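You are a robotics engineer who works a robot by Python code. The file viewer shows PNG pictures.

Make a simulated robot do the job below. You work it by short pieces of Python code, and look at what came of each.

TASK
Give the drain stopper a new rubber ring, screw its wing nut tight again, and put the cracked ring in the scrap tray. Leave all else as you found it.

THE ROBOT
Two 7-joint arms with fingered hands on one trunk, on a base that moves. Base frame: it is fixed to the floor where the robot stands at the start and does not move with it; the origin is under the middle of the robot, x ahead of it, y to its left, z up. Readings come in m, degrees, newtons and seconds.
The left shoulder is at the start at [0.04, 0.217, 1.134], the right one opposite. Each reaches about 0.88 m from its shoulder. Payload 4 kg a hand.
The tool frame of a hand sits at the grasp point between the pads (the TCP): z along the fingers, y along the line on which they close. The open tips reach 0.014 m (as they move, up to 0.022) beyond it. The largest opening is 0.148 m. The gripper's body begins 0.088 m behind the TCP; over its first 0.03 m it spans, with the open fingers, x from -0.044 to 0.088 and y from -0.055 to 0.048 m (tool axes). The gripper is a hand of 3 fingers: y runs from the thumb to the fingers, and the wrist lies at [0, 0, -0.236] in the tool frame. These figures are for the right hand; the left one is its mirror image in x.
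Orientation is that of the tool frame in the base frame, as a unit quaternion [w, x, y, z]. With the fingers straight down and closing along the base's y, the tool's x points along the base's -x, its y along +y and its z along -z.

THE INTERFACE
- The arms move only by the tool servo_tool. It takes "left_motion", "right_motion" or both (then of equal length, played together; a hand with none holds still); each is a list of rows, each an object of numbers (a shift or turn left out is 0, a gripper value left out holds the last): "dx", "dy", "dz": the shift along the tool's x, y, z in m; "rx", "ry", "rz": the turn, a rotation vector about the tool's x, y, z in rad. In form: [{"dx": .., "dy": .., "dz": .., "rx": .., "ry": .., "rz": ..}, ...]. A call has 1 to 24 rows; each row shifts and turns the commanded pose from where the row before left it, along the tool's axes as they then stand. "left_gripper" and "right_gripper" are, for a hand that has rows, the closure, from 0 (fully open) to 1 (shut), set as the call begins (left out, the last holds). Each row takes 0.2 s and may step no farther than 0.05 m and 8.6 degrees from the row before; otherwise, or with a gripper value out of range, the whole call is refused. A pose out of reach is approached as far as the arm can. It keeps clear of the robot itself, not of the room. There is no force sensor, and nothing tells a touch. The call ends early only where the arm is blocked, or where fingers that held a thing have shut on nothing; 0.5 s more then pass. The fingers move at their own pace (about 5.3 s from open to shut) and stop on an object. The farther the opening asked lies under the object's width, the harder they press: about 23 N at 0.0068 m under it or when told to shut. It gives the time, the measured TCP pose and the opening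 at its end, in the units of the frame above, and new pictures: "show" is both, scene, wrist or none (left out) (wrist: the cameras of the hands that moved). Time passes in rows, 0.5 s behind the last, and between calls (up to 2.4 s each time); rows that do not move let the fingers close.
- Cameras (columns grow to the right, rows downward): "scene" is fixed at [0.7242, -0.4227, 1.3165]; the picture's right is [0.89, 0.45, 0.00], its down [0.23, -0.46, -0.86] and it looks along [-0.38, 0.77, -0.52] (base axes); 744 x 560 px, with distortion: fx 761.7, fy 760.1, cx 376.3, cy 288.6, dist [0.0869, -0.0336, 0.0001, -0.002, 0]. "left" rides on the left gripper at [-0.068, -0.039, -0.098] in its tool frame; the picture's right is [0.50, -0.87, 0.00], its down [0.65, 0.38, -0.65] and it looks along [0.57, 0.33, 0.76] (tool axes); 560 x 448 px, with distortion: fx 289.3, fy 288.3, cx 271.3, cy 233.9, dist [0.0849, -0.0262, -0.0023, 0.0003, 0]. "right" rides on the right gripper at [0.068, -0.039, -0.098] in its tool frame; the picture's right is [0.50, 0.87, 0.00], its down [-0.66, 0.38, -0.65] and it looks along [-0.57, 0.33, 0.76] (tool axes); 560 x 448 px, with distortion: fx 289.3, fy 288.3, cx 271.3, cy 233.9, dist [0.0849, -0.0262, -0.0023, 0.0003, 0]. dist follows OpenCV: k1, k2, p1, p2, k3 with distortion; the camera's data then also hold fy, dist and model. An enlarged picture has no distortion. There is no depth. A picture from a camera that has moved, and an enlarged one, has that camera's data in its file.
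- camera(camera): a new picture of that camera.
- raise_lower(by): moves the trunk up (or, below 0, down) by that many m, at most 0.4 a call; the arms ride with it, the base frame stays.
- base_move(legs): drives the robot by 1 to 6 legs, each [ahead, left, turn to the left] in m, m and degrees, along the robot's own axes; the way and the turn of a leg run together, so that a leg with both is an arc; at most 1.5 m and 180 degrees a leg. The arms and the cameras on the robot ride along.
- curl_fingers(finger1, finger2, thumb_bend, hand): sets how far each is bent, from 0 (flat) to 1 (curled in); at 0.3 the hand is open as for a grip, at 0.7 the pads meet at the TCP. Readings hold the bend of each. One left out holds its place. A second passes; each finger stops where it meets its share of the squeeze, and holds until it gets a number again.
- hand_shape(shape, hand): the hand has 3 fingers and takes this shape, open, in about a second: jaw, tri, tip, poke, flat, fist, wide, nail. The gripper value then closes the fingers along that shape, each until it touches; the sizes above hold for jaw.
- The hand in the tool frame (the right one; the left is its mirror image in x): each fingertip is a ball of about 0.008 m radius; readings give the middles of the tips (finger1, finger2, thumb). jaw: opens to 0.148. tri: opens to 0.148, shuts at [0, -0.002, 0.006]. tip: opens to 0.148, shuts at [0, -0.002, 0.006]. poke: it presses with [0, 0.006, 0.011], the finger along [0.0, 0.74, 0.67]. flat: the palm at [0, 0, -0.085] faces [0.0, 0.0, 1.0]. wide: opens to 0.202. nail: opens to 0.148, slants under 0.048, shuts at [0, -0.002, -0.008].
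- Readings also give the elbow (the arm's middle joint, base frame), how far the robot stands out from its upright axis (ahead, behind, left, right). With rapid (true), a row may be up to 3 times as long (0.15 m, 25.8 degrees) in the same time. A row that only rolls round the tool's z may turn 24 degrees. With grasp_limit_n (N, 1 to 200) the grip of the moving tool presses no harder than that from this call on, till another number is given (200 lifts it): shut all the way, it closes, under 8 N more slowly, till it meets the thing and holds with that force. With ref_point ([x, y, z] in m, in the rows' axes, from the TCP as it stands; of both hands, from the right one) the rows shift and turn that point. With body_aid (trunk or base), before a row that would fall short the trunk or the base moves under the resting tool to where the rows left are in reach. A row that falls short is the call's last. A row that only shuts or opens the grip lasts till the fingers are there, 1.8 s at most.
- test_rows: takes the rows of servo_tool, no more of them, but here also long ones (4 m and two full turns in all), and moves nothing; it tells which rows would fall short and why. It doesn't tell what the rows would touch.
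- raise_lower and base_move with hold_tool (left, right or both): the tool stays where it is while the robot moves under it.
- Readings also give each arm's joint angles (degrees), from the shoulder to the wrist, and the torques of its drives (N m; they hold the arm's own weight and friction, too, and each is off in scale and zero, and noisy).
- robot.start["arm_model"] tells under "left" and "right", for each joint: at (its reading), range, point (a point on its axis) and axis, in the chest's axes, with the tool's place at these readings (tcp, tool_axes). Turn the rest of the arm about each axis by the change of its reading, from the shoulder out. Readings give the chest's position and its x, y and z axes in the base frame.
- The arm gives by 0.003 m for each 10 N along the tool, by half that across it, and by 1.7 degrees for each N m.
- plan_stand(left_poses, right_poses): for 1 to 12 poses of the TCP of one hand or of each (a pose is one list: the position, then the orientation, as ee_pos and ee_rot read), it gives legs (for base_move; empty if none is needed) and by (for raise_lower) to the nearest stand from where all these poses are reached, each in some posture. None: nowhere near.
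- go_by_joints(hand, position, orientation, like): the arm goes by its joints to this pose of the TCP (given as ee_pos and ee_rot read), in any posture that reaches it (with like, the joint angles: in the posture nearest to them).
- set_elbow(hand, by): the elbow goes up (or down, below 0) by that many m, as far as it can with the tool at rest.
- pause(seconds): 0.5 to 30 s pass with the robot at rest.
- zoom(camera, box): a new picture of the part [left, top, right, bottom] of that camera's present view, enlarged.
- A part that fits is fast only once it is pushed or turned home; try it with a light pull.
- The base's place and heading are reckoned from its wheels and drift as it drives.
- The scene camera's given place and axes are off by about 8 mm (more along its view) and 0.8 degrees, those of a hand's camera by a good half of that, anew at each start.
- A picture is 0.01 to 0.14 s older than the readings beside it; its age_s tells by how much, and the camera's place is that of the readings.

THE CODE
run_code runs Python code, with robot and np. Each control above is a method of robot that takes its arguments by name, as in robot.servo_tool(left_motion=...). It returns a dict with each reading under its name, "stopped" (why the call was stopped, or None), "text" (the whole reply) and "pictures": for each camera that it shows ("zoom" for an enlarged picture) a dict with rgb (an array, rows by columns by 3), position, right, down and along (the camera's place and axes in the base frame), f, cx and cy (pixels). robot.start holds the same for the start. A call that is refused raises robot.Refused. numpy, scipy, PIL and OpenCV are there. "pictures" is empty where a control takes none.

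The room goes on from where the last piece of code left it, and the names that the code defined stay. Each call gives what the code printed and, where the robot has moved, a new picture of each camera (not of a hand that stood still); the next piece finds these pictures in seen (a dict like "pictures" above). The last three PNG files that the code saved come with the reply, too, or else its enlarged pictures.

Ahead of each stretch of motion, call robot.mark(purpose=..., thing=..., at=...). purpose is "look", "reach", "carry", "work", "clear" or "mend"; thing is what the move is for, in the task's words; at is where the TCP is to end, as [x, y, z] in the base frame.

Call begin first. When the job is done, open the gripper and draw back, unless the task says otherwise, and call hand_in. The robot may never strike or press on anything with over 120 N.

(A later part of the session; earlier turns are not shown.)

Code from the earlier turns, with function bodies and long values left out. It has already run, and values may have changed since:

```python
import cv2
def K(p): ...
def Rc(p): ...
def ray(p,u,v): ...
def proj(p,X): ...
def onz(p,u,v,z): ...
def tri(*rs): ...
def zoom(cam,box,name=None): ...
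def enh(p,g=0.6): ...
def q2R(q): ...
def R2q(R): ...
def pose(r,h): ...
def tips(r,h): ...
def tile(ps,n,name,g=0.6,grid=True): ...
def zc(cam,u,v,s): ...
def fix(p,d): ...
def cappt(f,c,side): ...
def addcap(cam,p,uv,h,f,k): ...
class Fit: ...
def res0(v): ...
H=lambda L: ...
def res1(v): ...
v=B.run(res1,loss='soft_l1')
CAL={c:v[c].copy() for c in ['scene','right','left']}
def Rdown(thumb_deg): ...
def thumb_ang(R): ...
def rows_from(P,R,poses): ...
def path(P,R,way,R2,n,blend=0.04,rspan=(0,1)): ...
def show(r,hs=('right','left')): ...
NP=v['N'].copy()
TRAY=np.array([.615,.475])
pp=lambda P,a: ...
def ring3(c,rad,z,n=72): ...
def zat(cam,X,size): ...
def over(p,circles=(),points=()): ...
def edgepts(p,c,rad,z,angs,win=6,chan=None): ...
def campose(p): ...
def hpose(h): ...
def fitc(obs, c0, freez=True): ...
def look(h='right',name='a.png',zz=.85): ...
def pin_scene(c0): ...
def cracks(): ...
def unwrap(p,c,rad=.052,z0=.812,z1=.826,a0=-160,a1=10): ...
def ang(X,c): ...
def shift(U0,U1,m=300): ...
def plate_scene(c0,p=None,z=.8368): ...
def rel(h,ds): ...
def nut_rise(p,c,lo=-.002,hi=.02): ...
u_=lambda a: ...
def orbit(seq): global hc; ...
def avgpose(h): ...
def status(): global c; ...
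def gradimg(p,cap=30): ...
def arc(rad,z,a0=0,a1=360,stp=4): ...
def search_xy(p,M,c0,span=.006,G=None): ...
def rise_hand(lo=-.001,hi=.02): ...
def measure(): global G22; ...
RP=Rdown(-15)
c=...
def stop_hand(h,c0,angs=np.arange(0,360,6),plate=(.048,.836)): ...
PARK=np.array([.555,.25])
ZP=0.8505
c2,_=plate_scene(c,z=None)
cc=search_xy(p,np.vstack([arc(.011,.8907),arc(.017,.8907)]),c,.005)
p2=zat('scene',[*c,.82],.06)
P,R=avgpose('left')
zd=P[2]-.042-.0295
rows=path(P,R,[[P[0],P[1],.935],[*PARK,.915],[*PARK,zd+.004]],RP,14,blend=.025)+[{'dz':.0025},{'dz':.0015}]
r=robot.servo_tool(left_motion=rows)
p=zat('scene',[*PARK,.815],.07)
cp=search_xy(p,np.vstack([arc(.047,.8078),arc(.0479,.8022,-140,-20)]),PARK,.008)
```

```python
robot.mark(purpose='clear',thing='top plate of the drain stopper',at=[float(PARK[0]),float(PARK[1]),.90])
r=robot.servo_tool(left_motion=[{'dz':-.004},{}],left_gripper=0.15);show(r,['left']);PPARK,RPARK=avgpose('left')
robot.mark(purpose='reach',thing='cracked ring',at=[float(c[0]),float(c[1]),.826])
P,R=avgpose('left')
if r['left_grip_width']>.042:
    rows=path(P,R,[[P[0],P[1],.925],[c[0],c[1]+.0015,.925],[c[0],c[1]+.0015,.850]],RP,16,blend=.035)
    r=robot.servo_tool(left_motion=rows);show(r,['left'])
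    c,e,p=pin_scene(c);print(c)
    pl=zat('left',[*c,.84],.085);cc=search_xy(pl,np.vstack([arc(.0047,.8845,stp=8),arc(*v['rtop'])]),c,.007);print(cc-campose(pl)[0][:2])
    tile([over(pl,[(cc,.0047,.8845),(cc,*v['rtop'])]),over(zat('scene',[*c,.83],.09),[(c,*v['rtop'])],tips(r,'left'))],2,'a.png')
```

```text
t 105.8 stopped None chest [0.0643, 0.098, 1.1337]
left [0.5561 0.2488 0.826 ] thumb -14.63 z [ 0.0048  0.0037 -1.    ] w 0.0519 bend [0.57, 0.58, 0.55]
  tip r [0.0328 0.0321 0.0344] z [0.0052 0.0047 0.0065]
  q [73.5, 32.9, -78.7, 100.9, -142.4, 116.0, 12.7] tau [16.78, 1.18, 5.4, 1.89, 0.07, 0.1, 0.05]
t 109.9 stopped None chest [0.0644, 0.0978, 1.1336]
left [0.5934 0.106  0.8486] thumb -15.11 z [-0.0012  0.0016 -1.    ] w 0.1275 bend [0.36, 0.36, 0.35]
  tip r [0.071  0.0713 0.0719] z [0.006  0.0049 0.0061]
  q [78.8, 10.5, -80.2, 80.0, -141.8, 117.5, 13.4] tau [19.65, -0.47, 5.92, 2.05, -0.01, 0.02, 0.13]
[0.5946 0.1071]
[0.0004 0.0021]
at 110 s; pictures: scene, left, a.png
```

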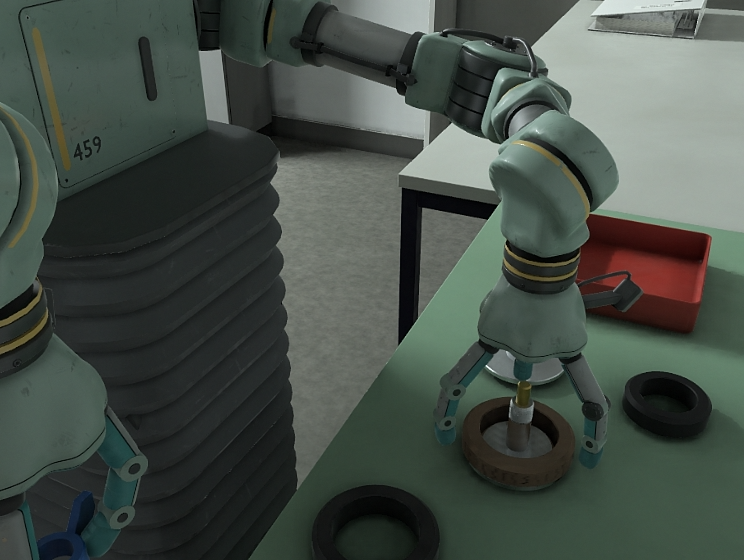

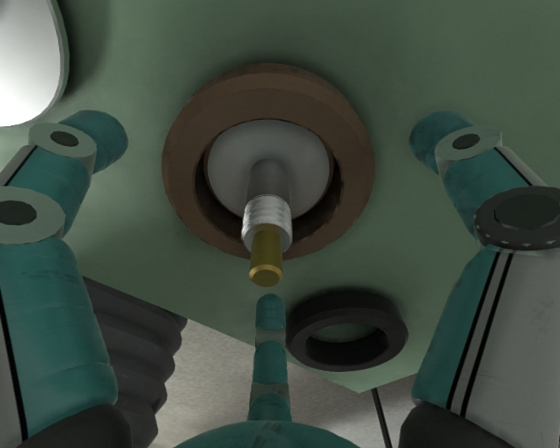

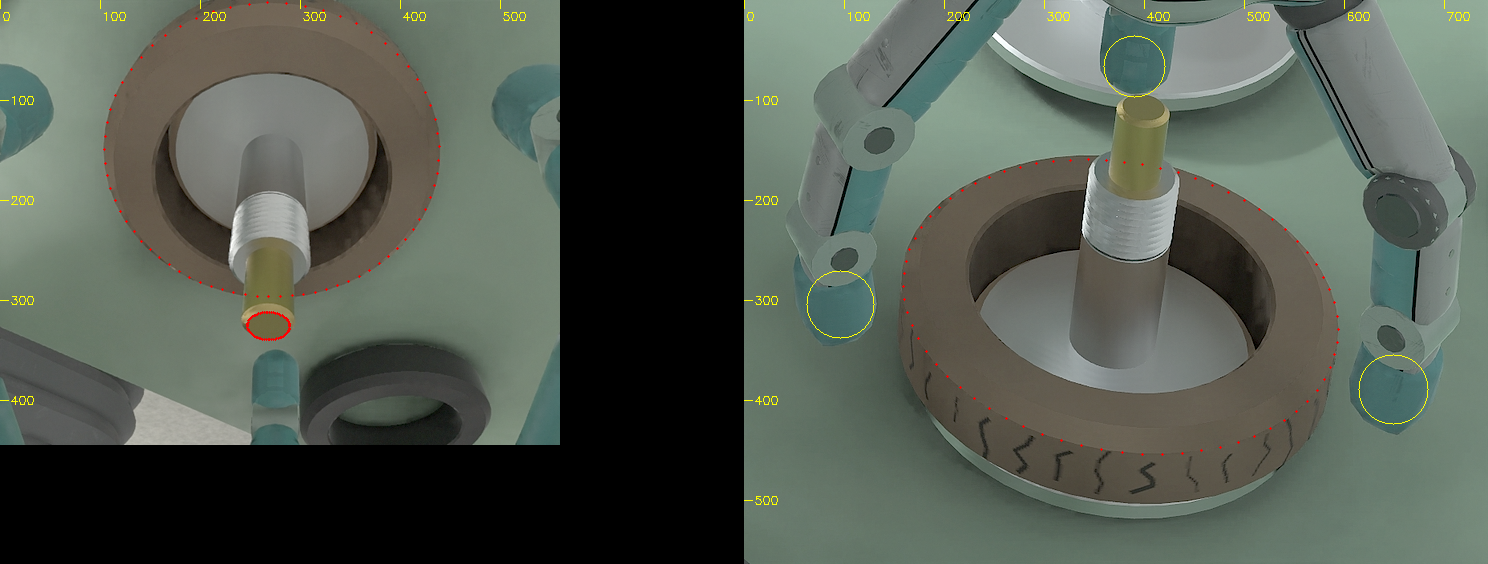

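```python
RING_HOME=zat('scene',[*c,.825],.065)
r=robot.servo_tool(left_motion=rel('left',[[.0002,.001,-.008],[.0002,.001,-.009],[0,0,-.0055]]))
r=robot.servo_tool(left_motion=[{}],left_gripper=1.0,grasp_limit_n=15);show(r,['left']);rR0=r
RING_IN=zat('left',[*c,.84],.085)
robot.mark(purpose='carry',thing='cracked ring',at=[float(TRAY[0]),float(TRAY[1]),.825])
if .095<r['left_grip_width']<.108:
    r=robot.servo_tool(left_motion=rel('left',[[0,0,.004],[0,0,.007],[0,0,.009]]));show(r,['left'])
c2,e,p=pin_scene(c);print(c2,e)
tile([zat('left',[*c,.84],.085),zat('scene',[*c,.83],.09)],2,'a.png')
```

```text
t 113.5 stopped None chest [0.0644, 0.0979, 1.1336]
left [0.5945 0.1085 0.8267] thumb -15.11 z [-0.0012  0.0016 -1.    ] w 0.0965 bend [0.44, 0.44, 0.44]
  tip r [0.0566 0.0558 0.0569] z [0.0058 0.0055 0.0057]
  q [76.5, 10.6, -80.7, 79.4, -142.6, 115.1, 13.9] tau [19.82, -0.75, 5.83, 2.23, -0.02, -0.02, 0.11]
t 114.7 stopped None chest [0.0646, 0.0978, 1.1336]
left [0.5926 0.1091 0.8475] thumb -15.11 z [-0.0028  0.0004 -1.    ] w 0.0964 bend [0.44, 0.44, 0.44]
  tip r [0.0566 0.0558 0.0569] z [0.0058 0.0055 0.0057]
  q [78.7, 10.9, -80.5, 80.4, -141.3, 116.8, 13.7] tau [21.1, -0.53, 6.41, 1.93, 0.03, 0.12, 0.11]
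[0.5946 0.1072] 0.16474692968975604
at 115 s; pictures: scene, left, a.png
```

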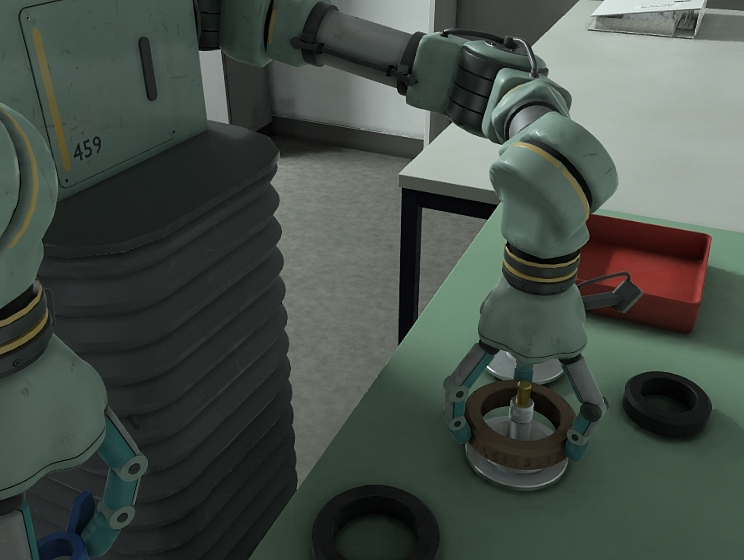

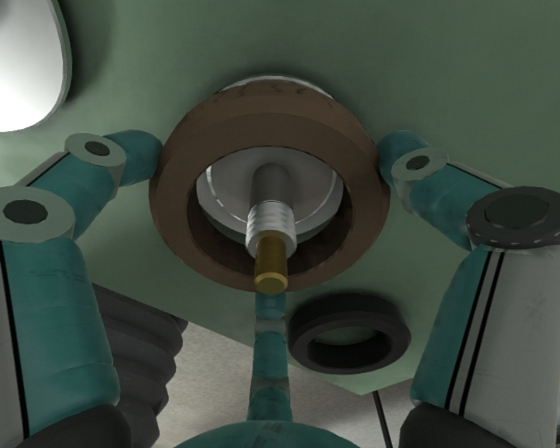

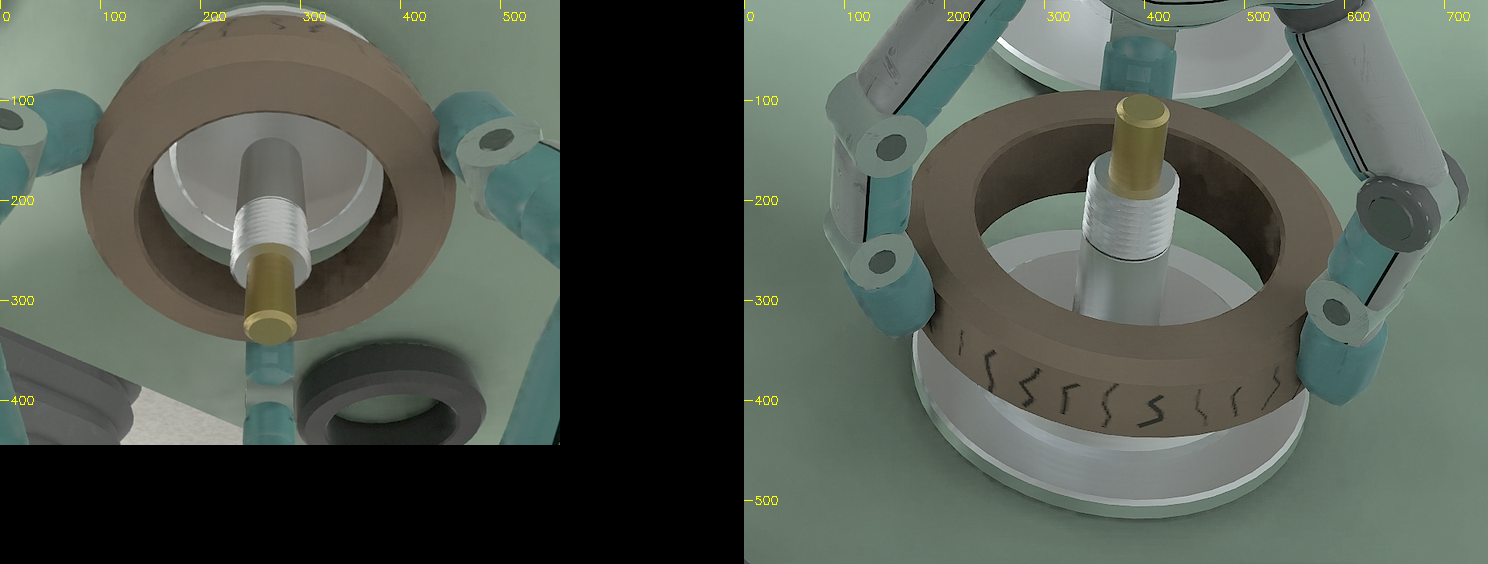

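```python
P,R=avgpose('left');TG=np.array([.610,.469])
rows=path(P,R,[[P[0],P[1],.945],[*TG,.925],[*TG,.872]],RP,16,blend=.04)
r=robot.servo_tool(left_motion=rows);show(r,['left'])
pl=fix(robot.camera(camera='left')['pictures']['left'],CAL['left'])
TC=np.array([[0.5278,0.3786,.845],[0.7122,0.3896,.845],[0.7028,0.5719,.845],[0.5172,0.5595,.845]])
q=over(pl,[(TG,.052,.805)]);
for i in range(4):
    for u,w in proj(pl,np.linspace(TC[i],TC[(i+1)%4],30)): cv2.circle(q['rgb'],(int(u),int(w)),1,(0,255,255),-1)
tile([q,zat('scene',[*c,.83],.07)],2,'a.png')
```

```text
t 119.3 stopped None chest [0.0645, 0.0996, 1.1341]
left [0.6107 0.4679 0.8714] thumb -15.11 z [ 0.  0. -1.] w 0.0964 bend [0.44, 0.44, 0.44]
  tip r [0.0562 0.0562 0.0569] z [0.0048 0.0058 0.0057]
  q [82.2, 50.9, -81.6, 81.5, -131.5, 111.5, -21.2] tau [18.02, 0.46, 6.57, 0.71, 0.0, 0.02, 0.06]
at 119 s; pictures: scene, left, a.png
```

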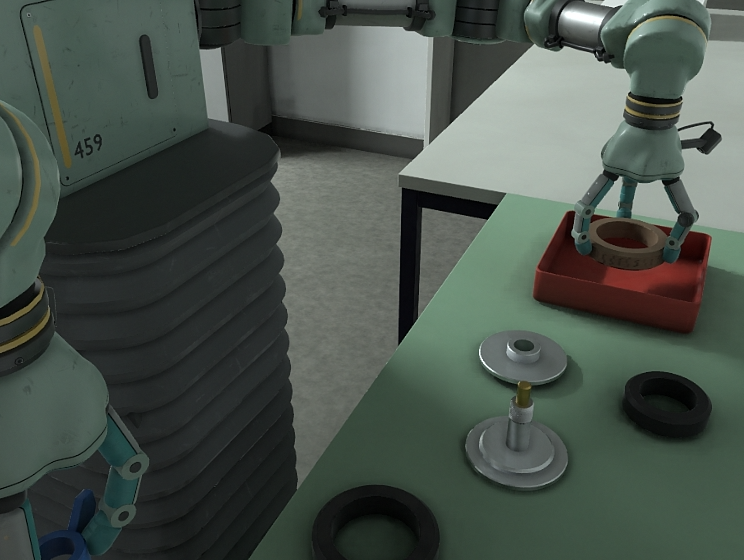

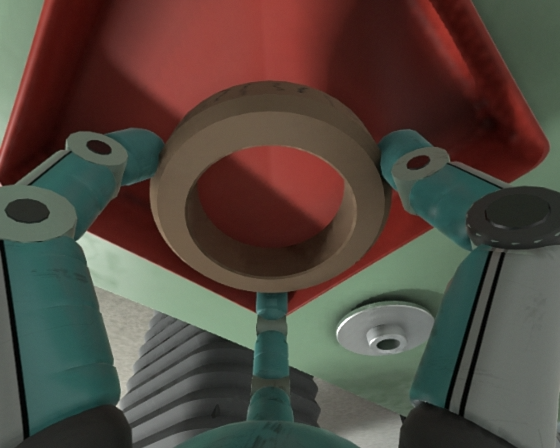

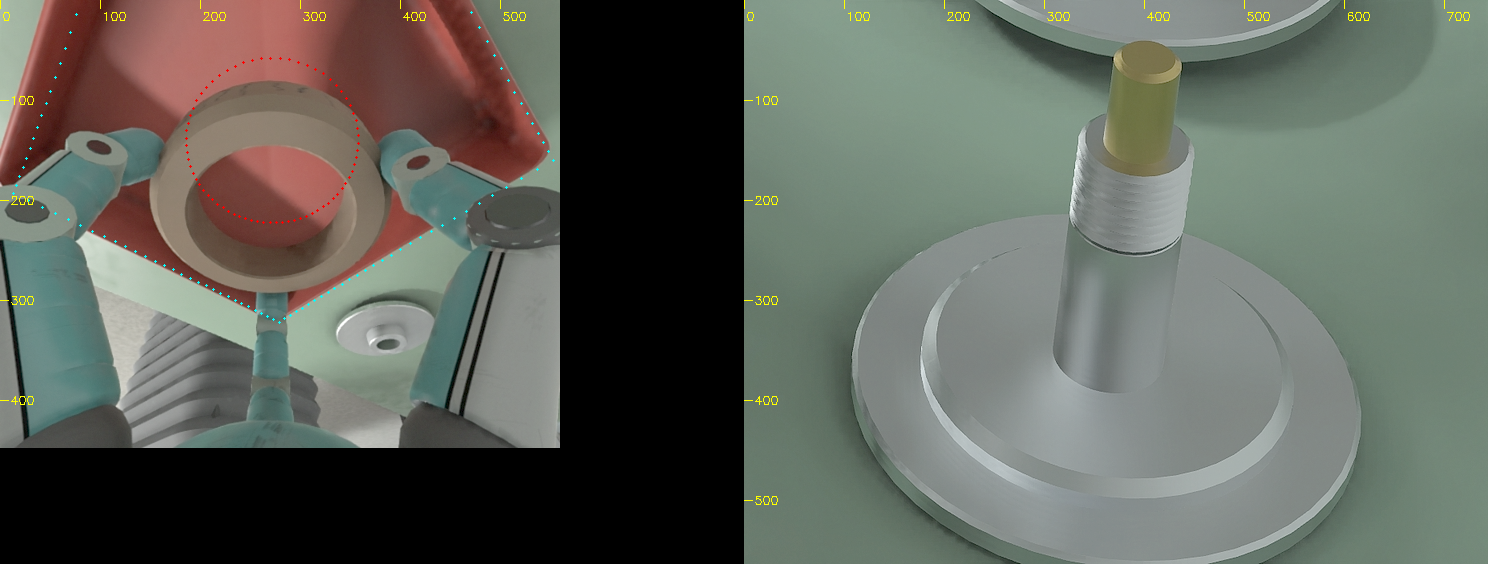

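```python
BASE0=zat('scene',[*c,.815],.06)
r=robot.servo_tool(left_motion=rel('left',[[0,.001,-.010],[0,.001,-.015],[0,0,-.013],[0,0,-.007],[0,0,-.003]]));show(r,['left'])
```

```text
t 120.9 stopped None chest [0.0636, 0.099, 1.1352]
left [0.6106 0.4699 0.8244] thumb -15.11 z [ 0.0012 -0.0016 -1.    ] w 0.0965 bend [0.44, 0.44, 0.44]
  tip r [0.0562 0.0562 0.0578] z [0.0048 0.0058 0.0059]
  q [76.6, 50.3, -80.8, 79.7, -131.5, 105.5, -19.5] tau [16.65, 2.02, 5.09, 0.9, -0.06, 0.07, 0.03]
at 121 s; pictures: scene, left, 422_zoom.png
```

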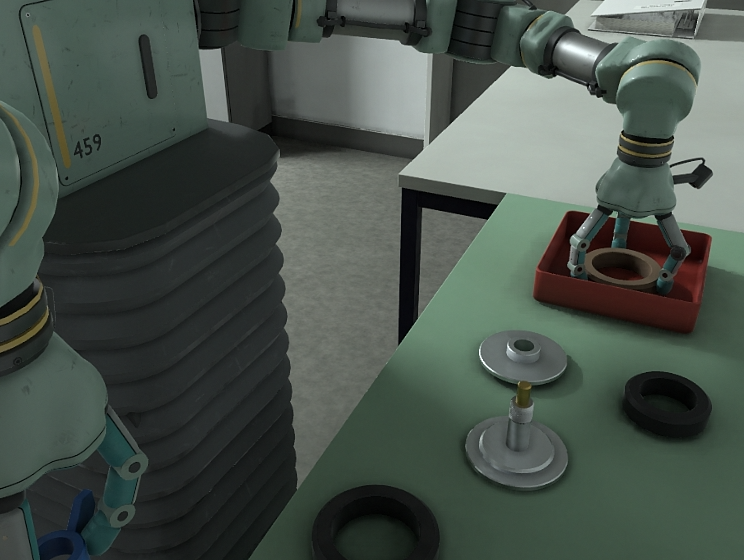

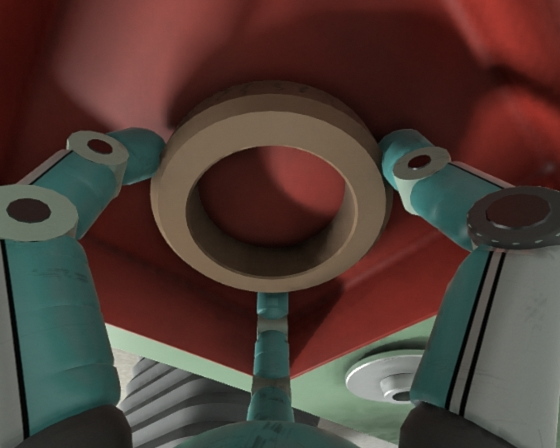

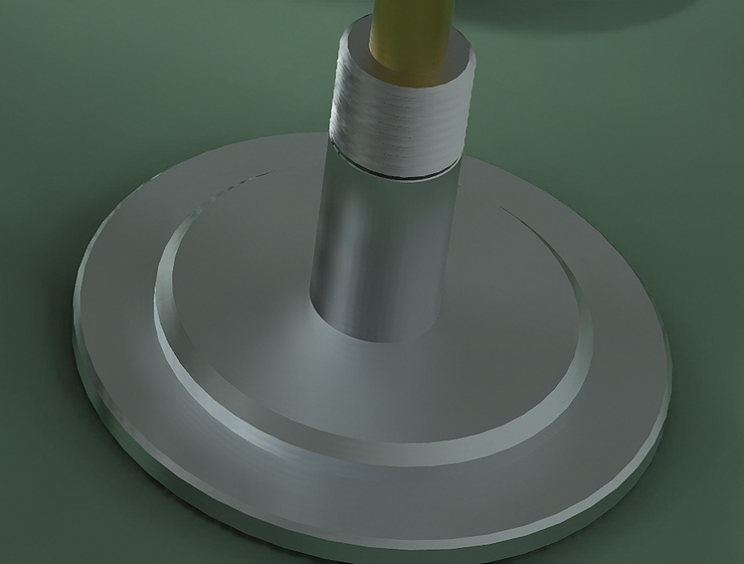

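```python
robot.mark(purpose='clear',thing='cracked ring',at=[.61,.47,.92])
r=robot.servo_tool(left_motion=[{}],left_gripper=0.18);print(r['left_grip_width'])
robot.mark(purpose='reach',thing='new rubber ring',at=[float(NP[0]),float(NP[1]),.821])
P,R=avgpose('left')
rows=path(P,R,[[P[0],P[1],.945],[NP[0],NP[1]+.0015,.935],[NP[0],NP[1]+.0015,.850]],RP,22,blend=.055)
if r['left_grip_width']>.115:
    r=robot.servo_tool(left_motion=rows);show(r,['left'])
    pl=zat('left',[*NP,.82],.085);cc=search_xy(pl,np.vstack([arc(*v['Nt']),arc(*v['Nit'],-20,110)]),NP,.007);dN=cc-campose(pl)[0][:2];print(dN,campose(pl)[0])
    tile([over(pl,[(cc,*v['Nit']),(cc,*v['Nt'])]),over(zat('scene',[*NP,.83],.09),[(NP,*v['Nt'])],tips(r,'left'))],2,'a.png')
```

```text
0.1213
t 128.6 stopped None chest [0.0643, 0.0982, 1.1334]
left [ 0.5264 -0.0527  0.8507] thumb -15.11 z [-0.0012  0.0016 -1.    ] w 0.1213 bend [0.37, 0.37, 0.37]
  tip r [0.0681 0.0674 0.0694] z [0.0056 0.0057 0.0061]
  q [79.4, -10.9, -83.2, 70.3, -141.6, 116.0, 26.4] tau [18.46, -2.23, 5.43, 1.72, 0.0, 0.03, 0.11]
[-0.0011  0.0012] [ 0.5278 -0.0516  0.8512]
at 129 s; pictures: scene, left, a.png
```

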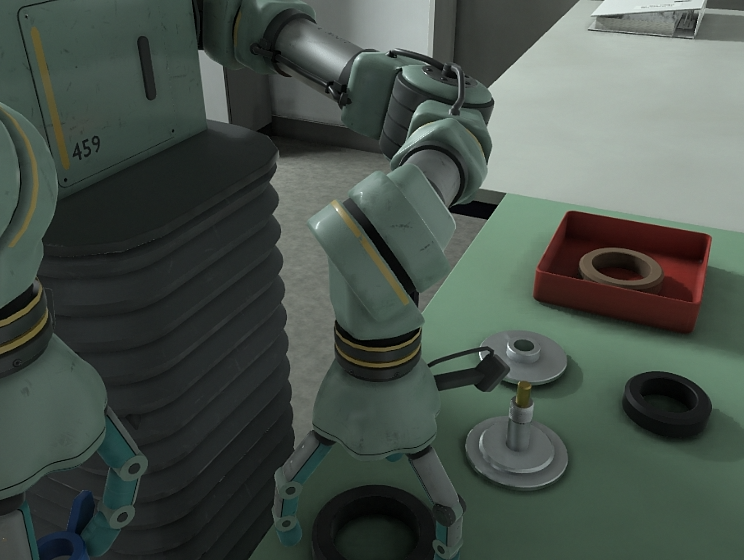

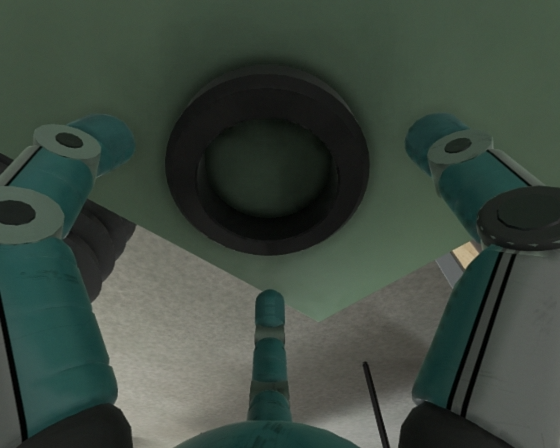

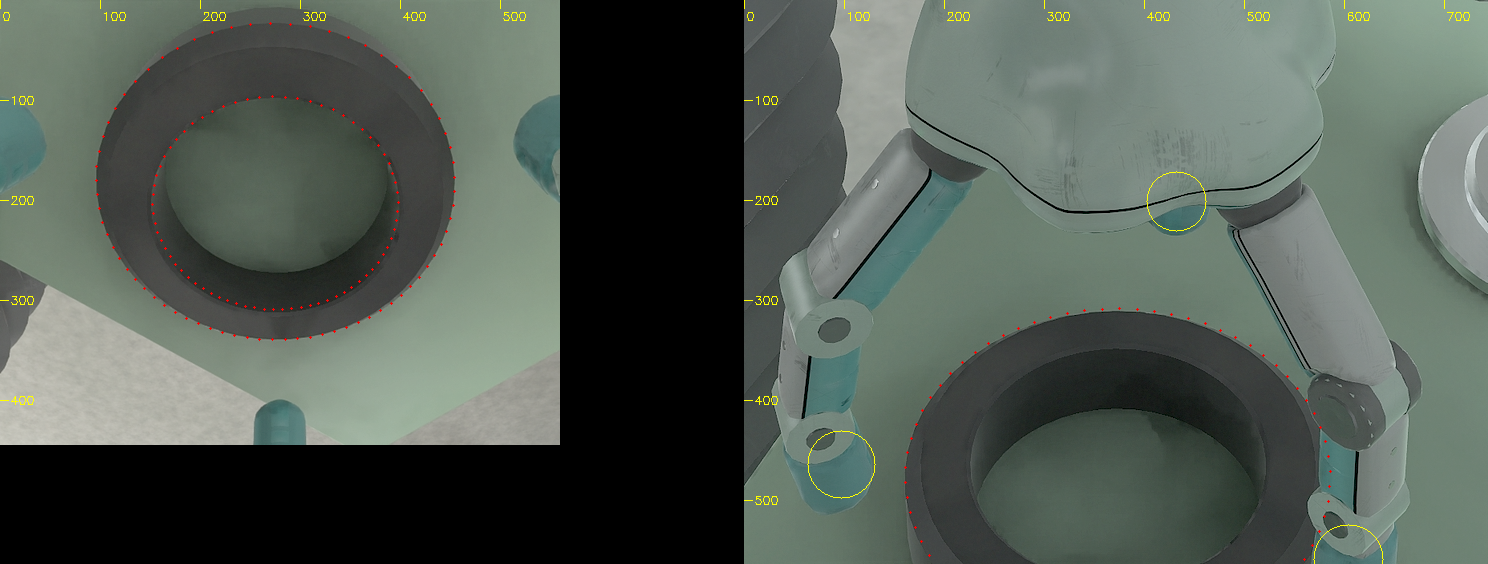

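```python
r=robot.servo_tool(left_motion=rel('left',[[-.0005,.0006,-.009],[-.0006,.0006,-.012],[0,0,-.008]]))
r=robot.servo_tool(left_motion=[{}],left_gripper=1.0,grasp_limit_n=15);show(r,['left'])
robot.mark(purpose='carry',thing='new rubber ring',at=[float(c[0]),float(c[1]),.828])
P,R=avgpose('left');ZN=P[2]
if .092<r['left_grip_width']<.106:
    rows=path(P,R,[[P[0],P[1],.935],[.5937,.1088,.935],[.5937,.1088,.845]],RP,17,blend=.03)
    r=robot.servo_tool(left_motion=rows);show(r,['left'])
    c,e,p=pin_scene(c);print(c)
    pl=zat('left',[*c,.84],.085);ps=zat('scene',[*c,.83],.08)
    tile([pl,ps],2,'a.png')
```

```text
t 131.8 stopped None chest [0.0642, 0.0959, 1.1326]
left [ 0.5262 -0.0527  0.8204] thumb -15.11 z [-0.0032 -0.0024 -1.    ] w 0.096 bend [0.44, 0.45, 0.44]
  tip r [0.0566 0.0545 0.0585] z [0.006  0.0062 0.0062]
  q [77.7, -10.8, -86.4, 69.6, -139.5, 111.0, 28.7] tau [18.15, -1.97, 5.64, 1.93, -0.09, -0.03, 0.1]
t 135.8 stopped None chest [0.063, 0.0978, 1.1333]
left [0.5932 0.1074 0.8461] thumb -14.63 z [ 0.006   0.0021 -1.    ] w 0.0959 bend [0.44, 0.45, 0.44]
  tip r [0.0566 0.0545 0.0585] z [0.006  0.0062 0.0062]
  q [81.2, 11.1, -85.1, 80.6, -136.0, 111.8, 17.8] tau [19.95, -0.19, 5.93, 1.36, -0.1, -0.05, 0.11]
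[0.5946 0.1071]
at 136 s; pictures: scene, left, a.png
```

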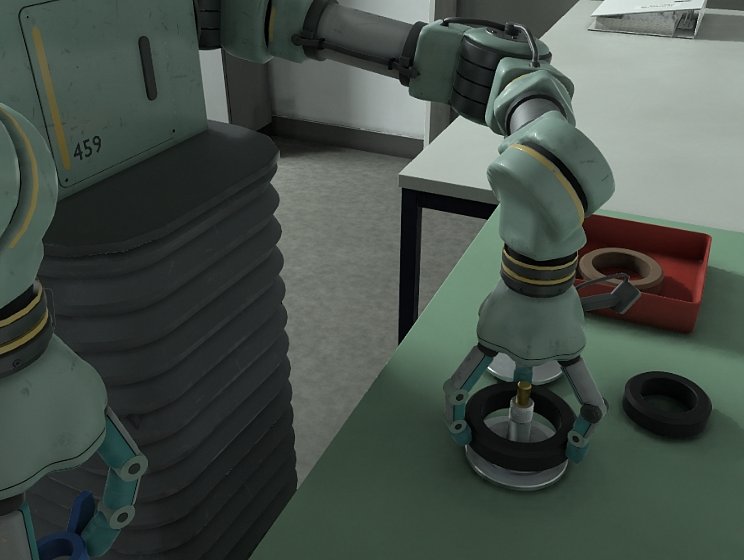

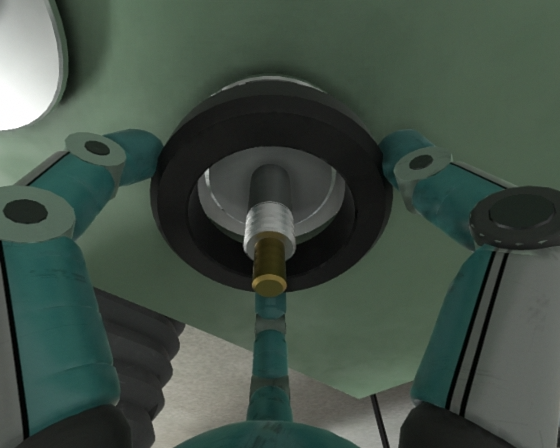

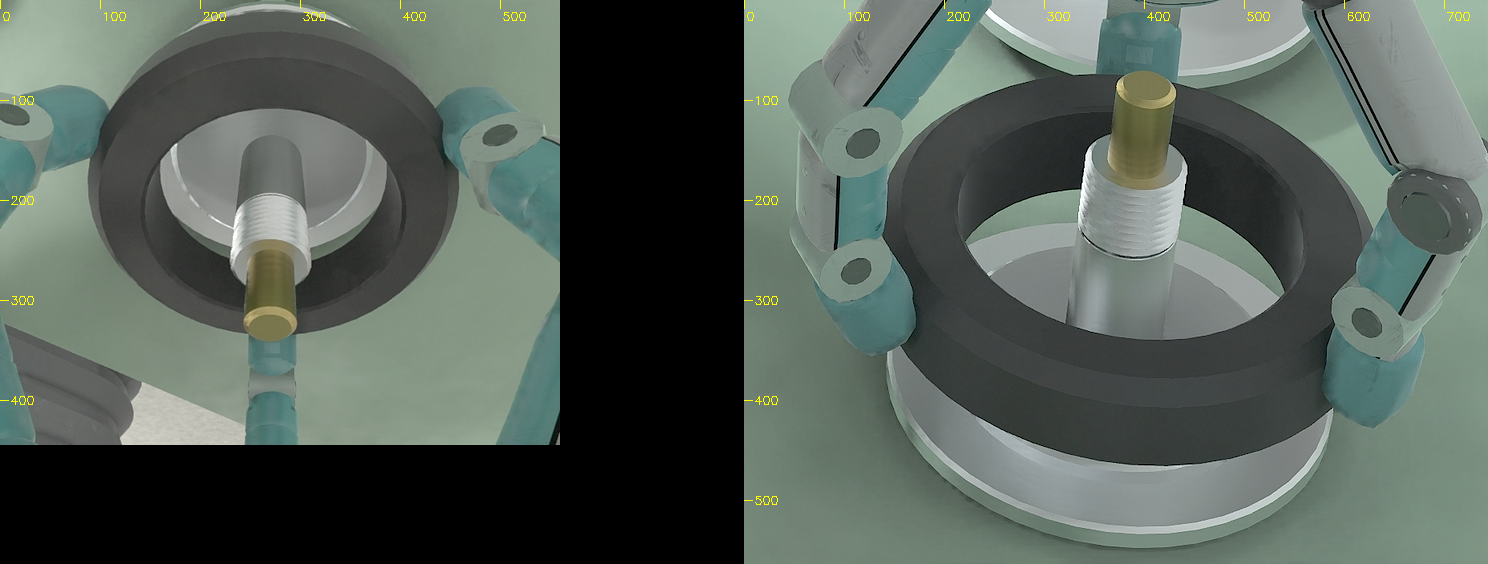

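```python
def ringM(dz,a): return np.vstack([arc(.0518,.8265+dz),arc(.0355,.8289+dz,a-60,a+60),arc(.0364,.8075+dz,a+130,a+230)])
cb=search_xy(pl,np.vstack([arc(.0047,.8845,stp=8)]),c,.007)
cb2=search_xy(pl,np.vstack([arc(.033,.812,150,300),arc(.0481,.8017,25,65),arc(.0105,.812,0,90),arc(.0475,.8075,190,260)]),cb,.003);print(cb,cb2)
for dz in (.018,.020,.022):
    a=search_xy(pl,ringM(dz,45),cb,.005);b=search_xy(ps,ringM(dz,-75),c,.005);print(dz,a-cb,a-cb2,b-c)
print('old ring at home',search_xy(RING_HOME,ringM(0,-75),c,.004)-c)
```

```text
[0.5957 0.1131] [0.5949 0.1117]
0.018 [-0.0007 -0.0019] [ 0.0001 -0.0005] [0.     0.0005]
0.02 [ 0.001 -0.002] [ 0.0018 -0.0006] [ 0.0004 -0.0017]
0.022 [0.0012 0.0029] [0.002  0.0043] [ 0.001  -0.0037]
old ring at home [-0.0002  0.    ]
at 136 s; pictures: none, as the robot has not moved
```

```python
r=robot.servo_tool(left_motion=rel('left',[[-.0004,.0007,-.006],[0,0,-.006],[0,0,-.004],[0,0,-.003],[0,0,-.0025]]));show(r,['left'])
c,e,p=pin_scene(c);print(c)
ps=zat('scene',[*c,.825],.065);print(search_xy(ps,ringM(0,-75),c,.004)-c)
tile([over(ps,[(c,*v['rtop'])]),RING_HOME],2,'a.png')
```

```text
t 137.4 stopped None chest [0.0625, 0.0979, 1.1333]
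left [0.5933 0.1084 0.8271] thumb -14.7 z [ 0.0044  0.0009 -1.    ] w 0.0958 bend [0.44, 0.45, 0.44]
  tip r [0.0566 0.0545 0.0585] z [0.006  0.0062 0.0062]
  q [79.2, 11.1, -85.6, 79.9, -136.7, 109.9, 18.2] tau [18.76, -1.76, 5.06, 1.17, 0.03, -0.01, 0.04]
[0.5947 0.1061]
[-0.0003  0.0011]
at 137 s; pictures: scene, left, a.png
```

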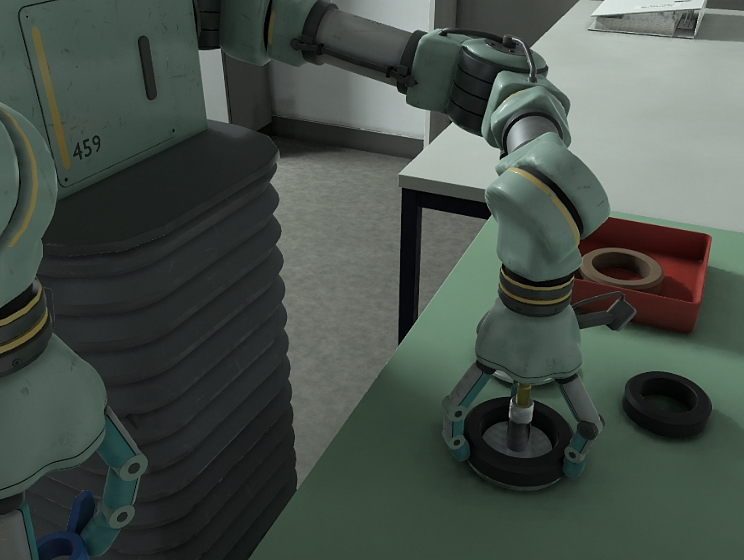

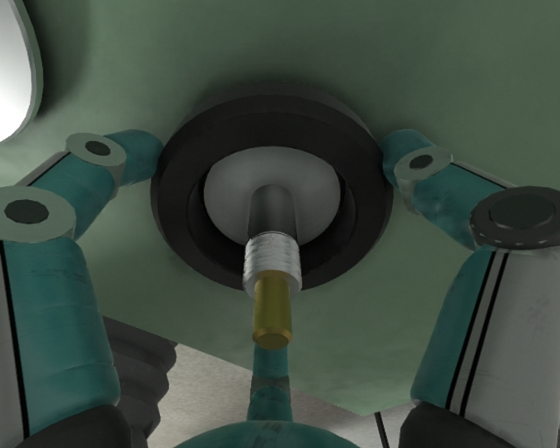

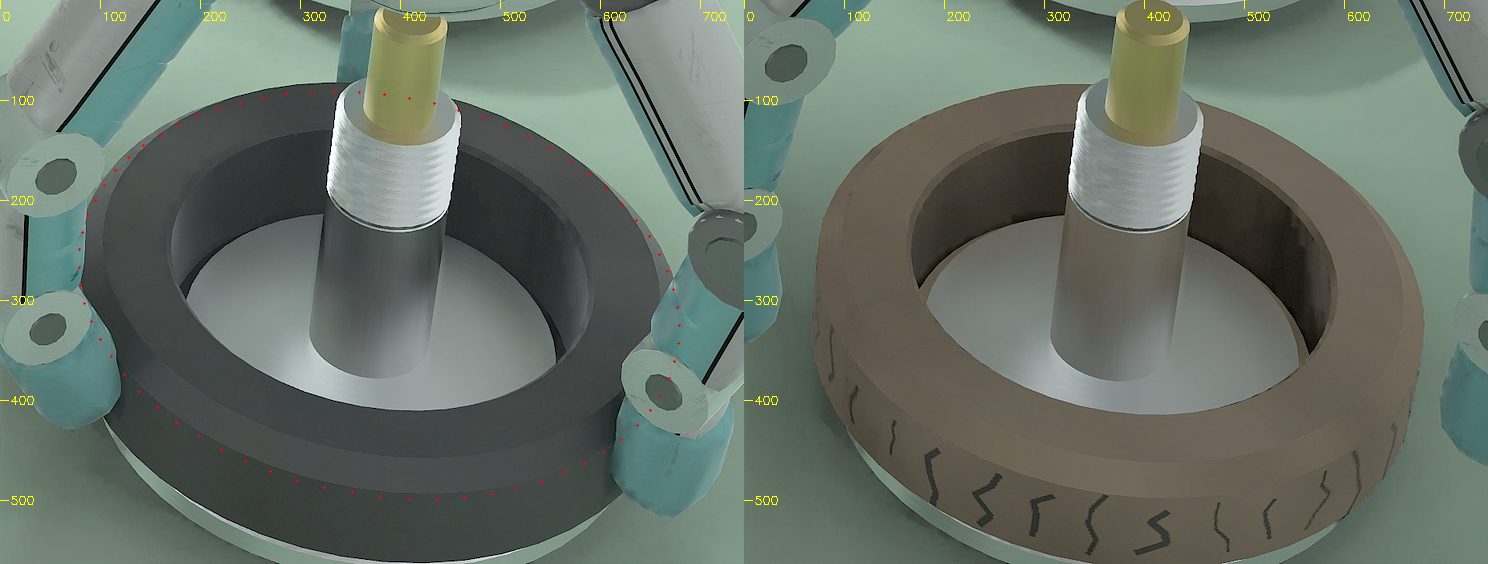

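```python
robot.mark(purpose='clear',thing='new rubber ring',at=[float(c[0]),float(c[1]),.87])
r=robot.servo_tool(left_motion=[{}],left_gripper=0.2);print(r['left_grip_width'])
r=robot.servo_tool(left_motion=rel('left',[[0,0,.010],[0,0,.018],[0,0,.020]]))
robot.mark(purpose='reach',thing='top plate of the drain stopper',at=[float(x) for x in PPARK])
P,R=avgpose('left')
rows=path(P,R,[[P[0],P[1],.925],[PPARK[0],PPARK[1],.92],[PPARK[0],PPARK[1],.845]],RP,13,blend=.03)
r=robot.servo_tool(left_motion=rows,left_gripper=0.58);show(r,['left'])
pl=zat('left',[*PARK,.82],.08);ZPK=.8368-.0245
M=np.vstack([arc(.047,ZPK),arc(.011,ZPK+.012),arc(.017,ZPK+.012)])
cc=search_xy(pl,M,PARK,.007);dP=cc-campose(pl)[0][:2];print(dP,campose(pl)[0],PPARK)
ps=zat('scene',[*c,.835],.07);c=search_xy(ps,np.vstack([arc(.0047,.8845,stp=8),arc(.0481,.8017,-120,-40)]),c,.004);print(c,search_xy(ps,ringM(0,-75),c,.004)-c)
tile([over(pl,[(cc,.047,ZPK),(cc,.011,ZPK+.012)]),over(ps,[(c,*v['rtop']),(c,.0047,.8845)])],2,'a.png')
```

```text
0.1184
t 143.6 stopped None chest [0.0643, 0.099, 1.13]
left [0.5549 0.2492 0.8473] thumb -14.63 z [-0.0016 -0.0012 -1.    ] w 0.0616 bend [0.53, 0.53, 0.53]
  tip r [0.0383 0.0388 0.0386] z [0.0066 0.0062 0.0068]
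  q [81.0, 33.8, -85.3, 101.2, -133.5, 110.9, 16.4] tau [17.69, 0.65, 5.91, 1.45, -0.02, 0.0, 0.1]
[-0.0011 -0.    ] [0.5561 0.2519 0.8457] [0.5558 0.25   0.8263]
[0.5946 0.1068] [-0.0003  0.0004]
at 144 s; pictures: scene, left, a.png
```

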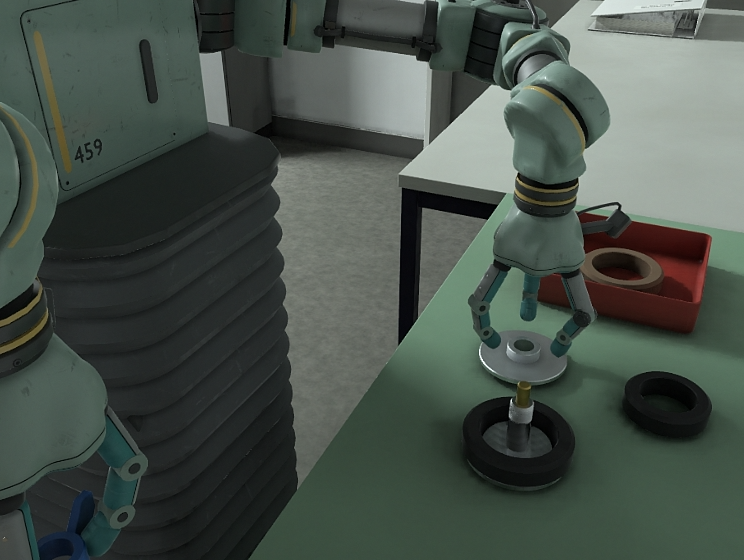

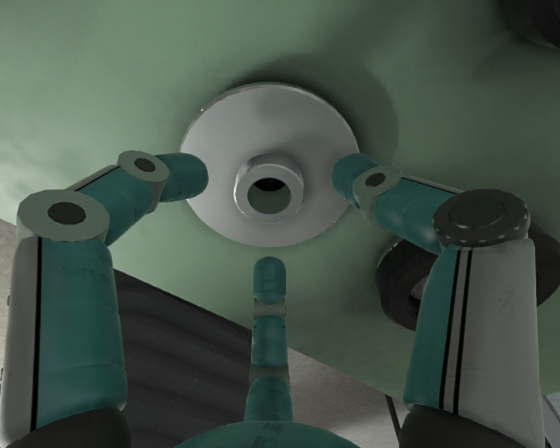

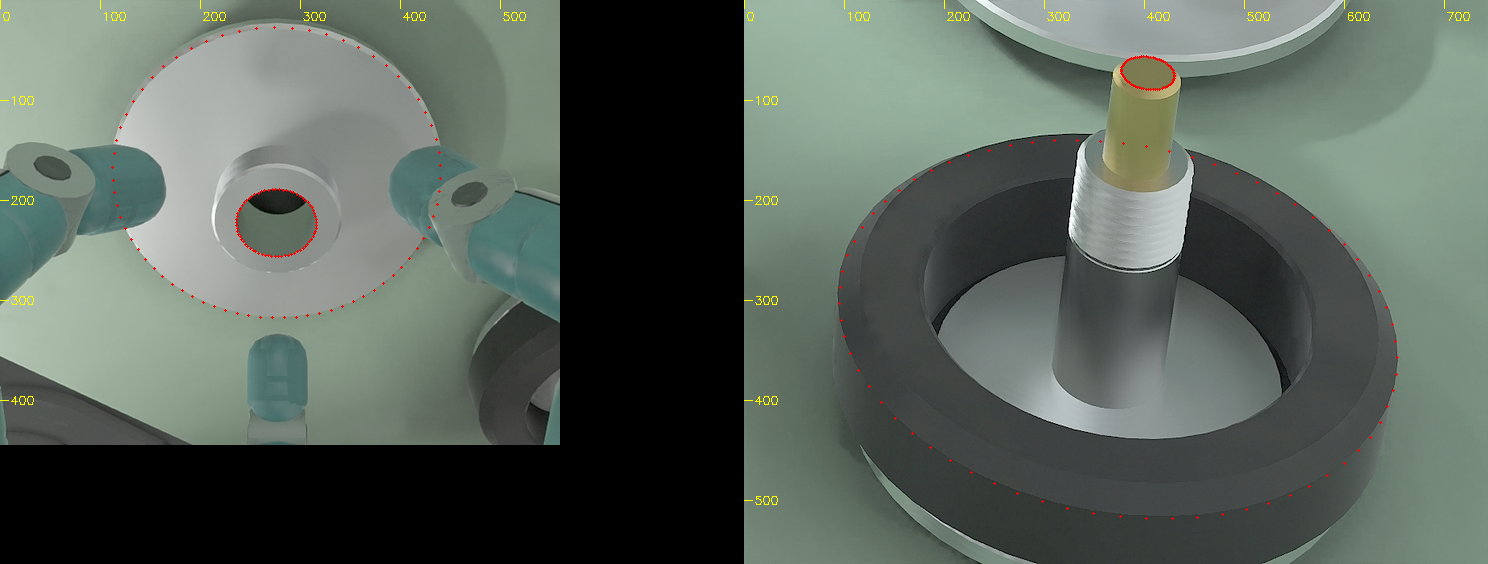

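```python
r=robot.servo_tool(left_motion=rel('left',[[-.0005,0,-.007],[-.0005,0,-.008],[0,0,-.005]]),left_gripper=0.64)
r=robot.servo_tool(left_motion=[{}],left_gripper=1.0,grasp_limit_n=15);show(r,['left'])
robot.mark(purpose='carry',thing='top plate of the drain stopper',at=[float(c[0]),float(c[1]),.8505])
P,R=avgpose('left');ZG=P[2];print(P)
if .029<r['left_grip_width']<.038:
    rows=path(P,R,[[P[0],P[1],.932],[.5937,.1088,.932],[.5937,.1088,.914]],RP,14,blend=.03)
    r=robot.servo_tool(left_motion=rows);show(r,['left']);P,R=avgpose('left');print(P)
    dz=P[2]-ZG+ZPK
    pl=zat('left',[*c,dz],.08);ps=zat('scene',[*c,.885],.07)
    M=np.vstack([arc(.047,dz),arc(.011,dz+.012),arc(.017,dz+.012)])
    cc=search_xy(pl,M,P,.007);print('in hand',cc-campose(pl)[0][:2])
    c3=search_xy(ps,M,c,.007);print('scene off',c3-c)
    tile([over(pl,[(cc,.047,dz),(cc,.011,dz+.012)]),over(ps,[(c3,.047,dz),(c3,.011,dz+.012)])],2,'a.png')
```

```text
t 146.6 stopped None chest [0.0642, 0.0989, 1.13]
left [0.5557 0.2494 0.8265] thumb -14.63 z [ 0.0012 -0.0016 -1.    ] w 0.0323 bend [0.62, 0.62, 0.62]
  tip r [0.0231 0.0233 0.0212] z [0.0051 0.0055 0.0051]
  q [78.8, 33.7, -85.7, 100.7, -134.6, 108.8, 17.0] tau [16.39, 1.45, 5.24, 1.41, 0.16, 0.22, 0.1]
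[0.5559 0.2509 0.8266]
t 150.0 stopped None chest [0.0637, 0.0978, 1.1328]
left [0.5921 0.1068 0.913 ] thumb -15.11 z [ 0.0012 -0.0016 -1.    ] w 0.0323 bend [0.63, 0.62, 0.62]
  tip r [0.0231 0.0241 0.0212] z [0.0051 0.0053 0.0051]
  q [88.6, 11.2, -84.5, 81.2, -131.1, 116.3, 15.7] tau [20.13, 0.14, 6.47, 1.09, -0.02, -0.02, 0.15]
[0.5928 0.108  0.9131]
in hand [-0.0013 -0.0004]
scene off [-0.0028 -0.0015]
at 150 s; pictures: scene, left, a.png
```

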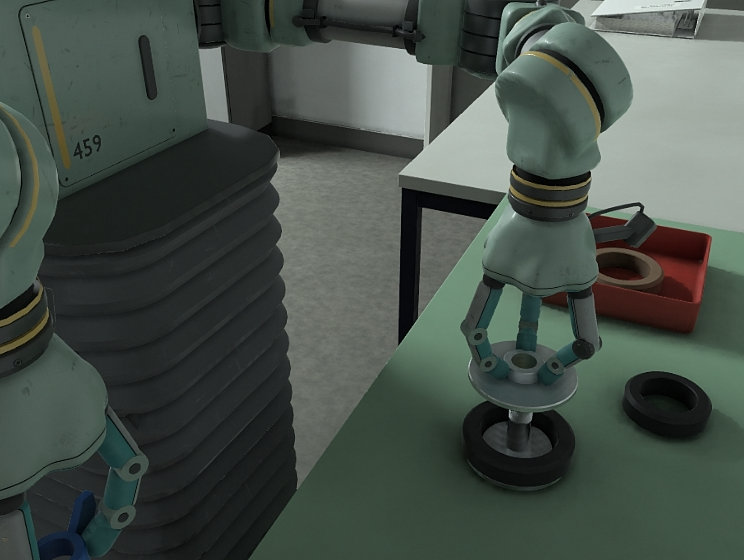

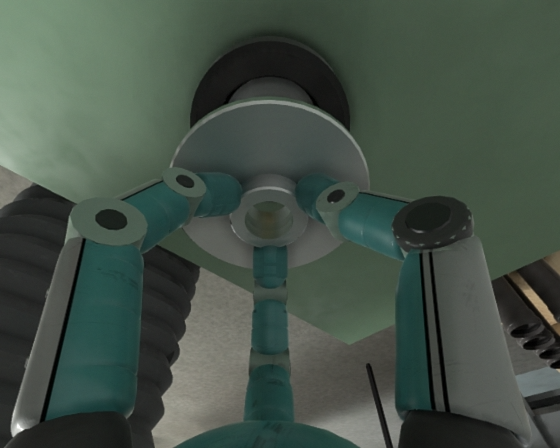

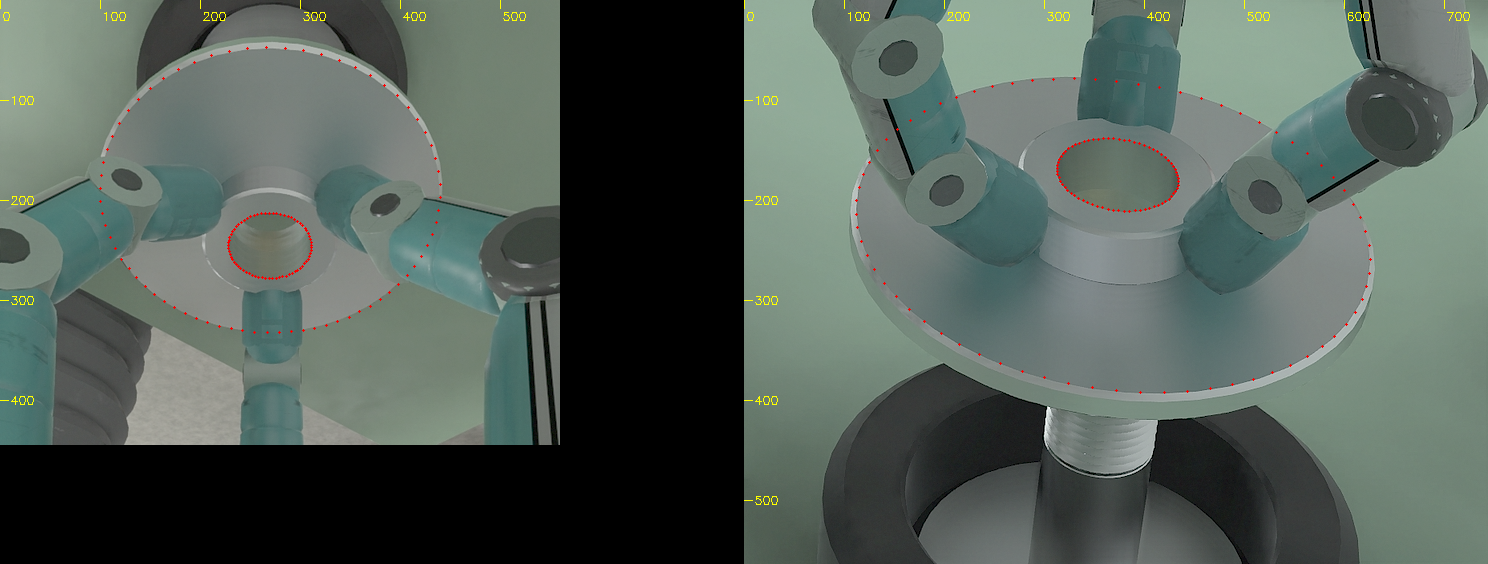

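```python
r=robot.servo_tool(left_motion=rel('left',[[.002,.0007,-.003],[.0008,.0003,-.007],[0,0,-.007],[0,0,-.004]]));show(r,['left']);P,R=avgpose('left');print(P)
pl=zat('left',[*c,.885],.035);ps=zat('scene',[*c,.87],.065)
cpin=search_xy(pl,arc(.0047,.8845,130,320,5),campose(pl)[0],.005)
for ddz in (-.001,0,.001):
    dz=P[2]-ZG+ZPK+ddz
    M=np.vstack([arc(.047,dz),arc(.011,dz+.012),arc(.017,dz+.012)])
    cc=search_xy(pl,M,campose(pl)[0],.005);c3=search_xy(ps,M,c,.005);print(ddz,dz,'hand',cc-cpin,'scene',c3-c)
tile([over(pl,[(cpin,.0047,.8845),(cc,.011,dz+.012)]),over(ps,[(c3,.047,dz),(c3,.011,dz+.012),(c,.0047,.8845)])],2,'a.png')
```

```text
t 151.4 stopped None chest [0.0637, 0.0977, 1.1328]
left [0.594  0.1072 0.8923] thumb -15.11 z [-0.0028  0.0004 -1.    ] w 0.0322 bend [0.62, 0.62, 0.62]
  tip r [0.0232 0.0236 0.0212] z [0.0049 0.0051 0.0051]
  q [86.6, 11.3, -85.1, 80.6, -131.9, 114.3, 16.1] tau [20.51, -1.0, 6.47, 0.82, -0.03, 0.05, 0.11]
[0.5943 0.1089 0.8925]
-0.001 0.877178990873608 hand [-0.001  -0.0013] scene [-0.0005  0.0006]
0 0.878178990873608 hand [ 0.     -0.0007] scene [-0.0002 -0.0006]
0.001 0.879178990873608 hand [ 0.0006 -0.0001] scene [ 0.0001 -0.0018]
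at 151 s; pictures: scene, left, a.png
```

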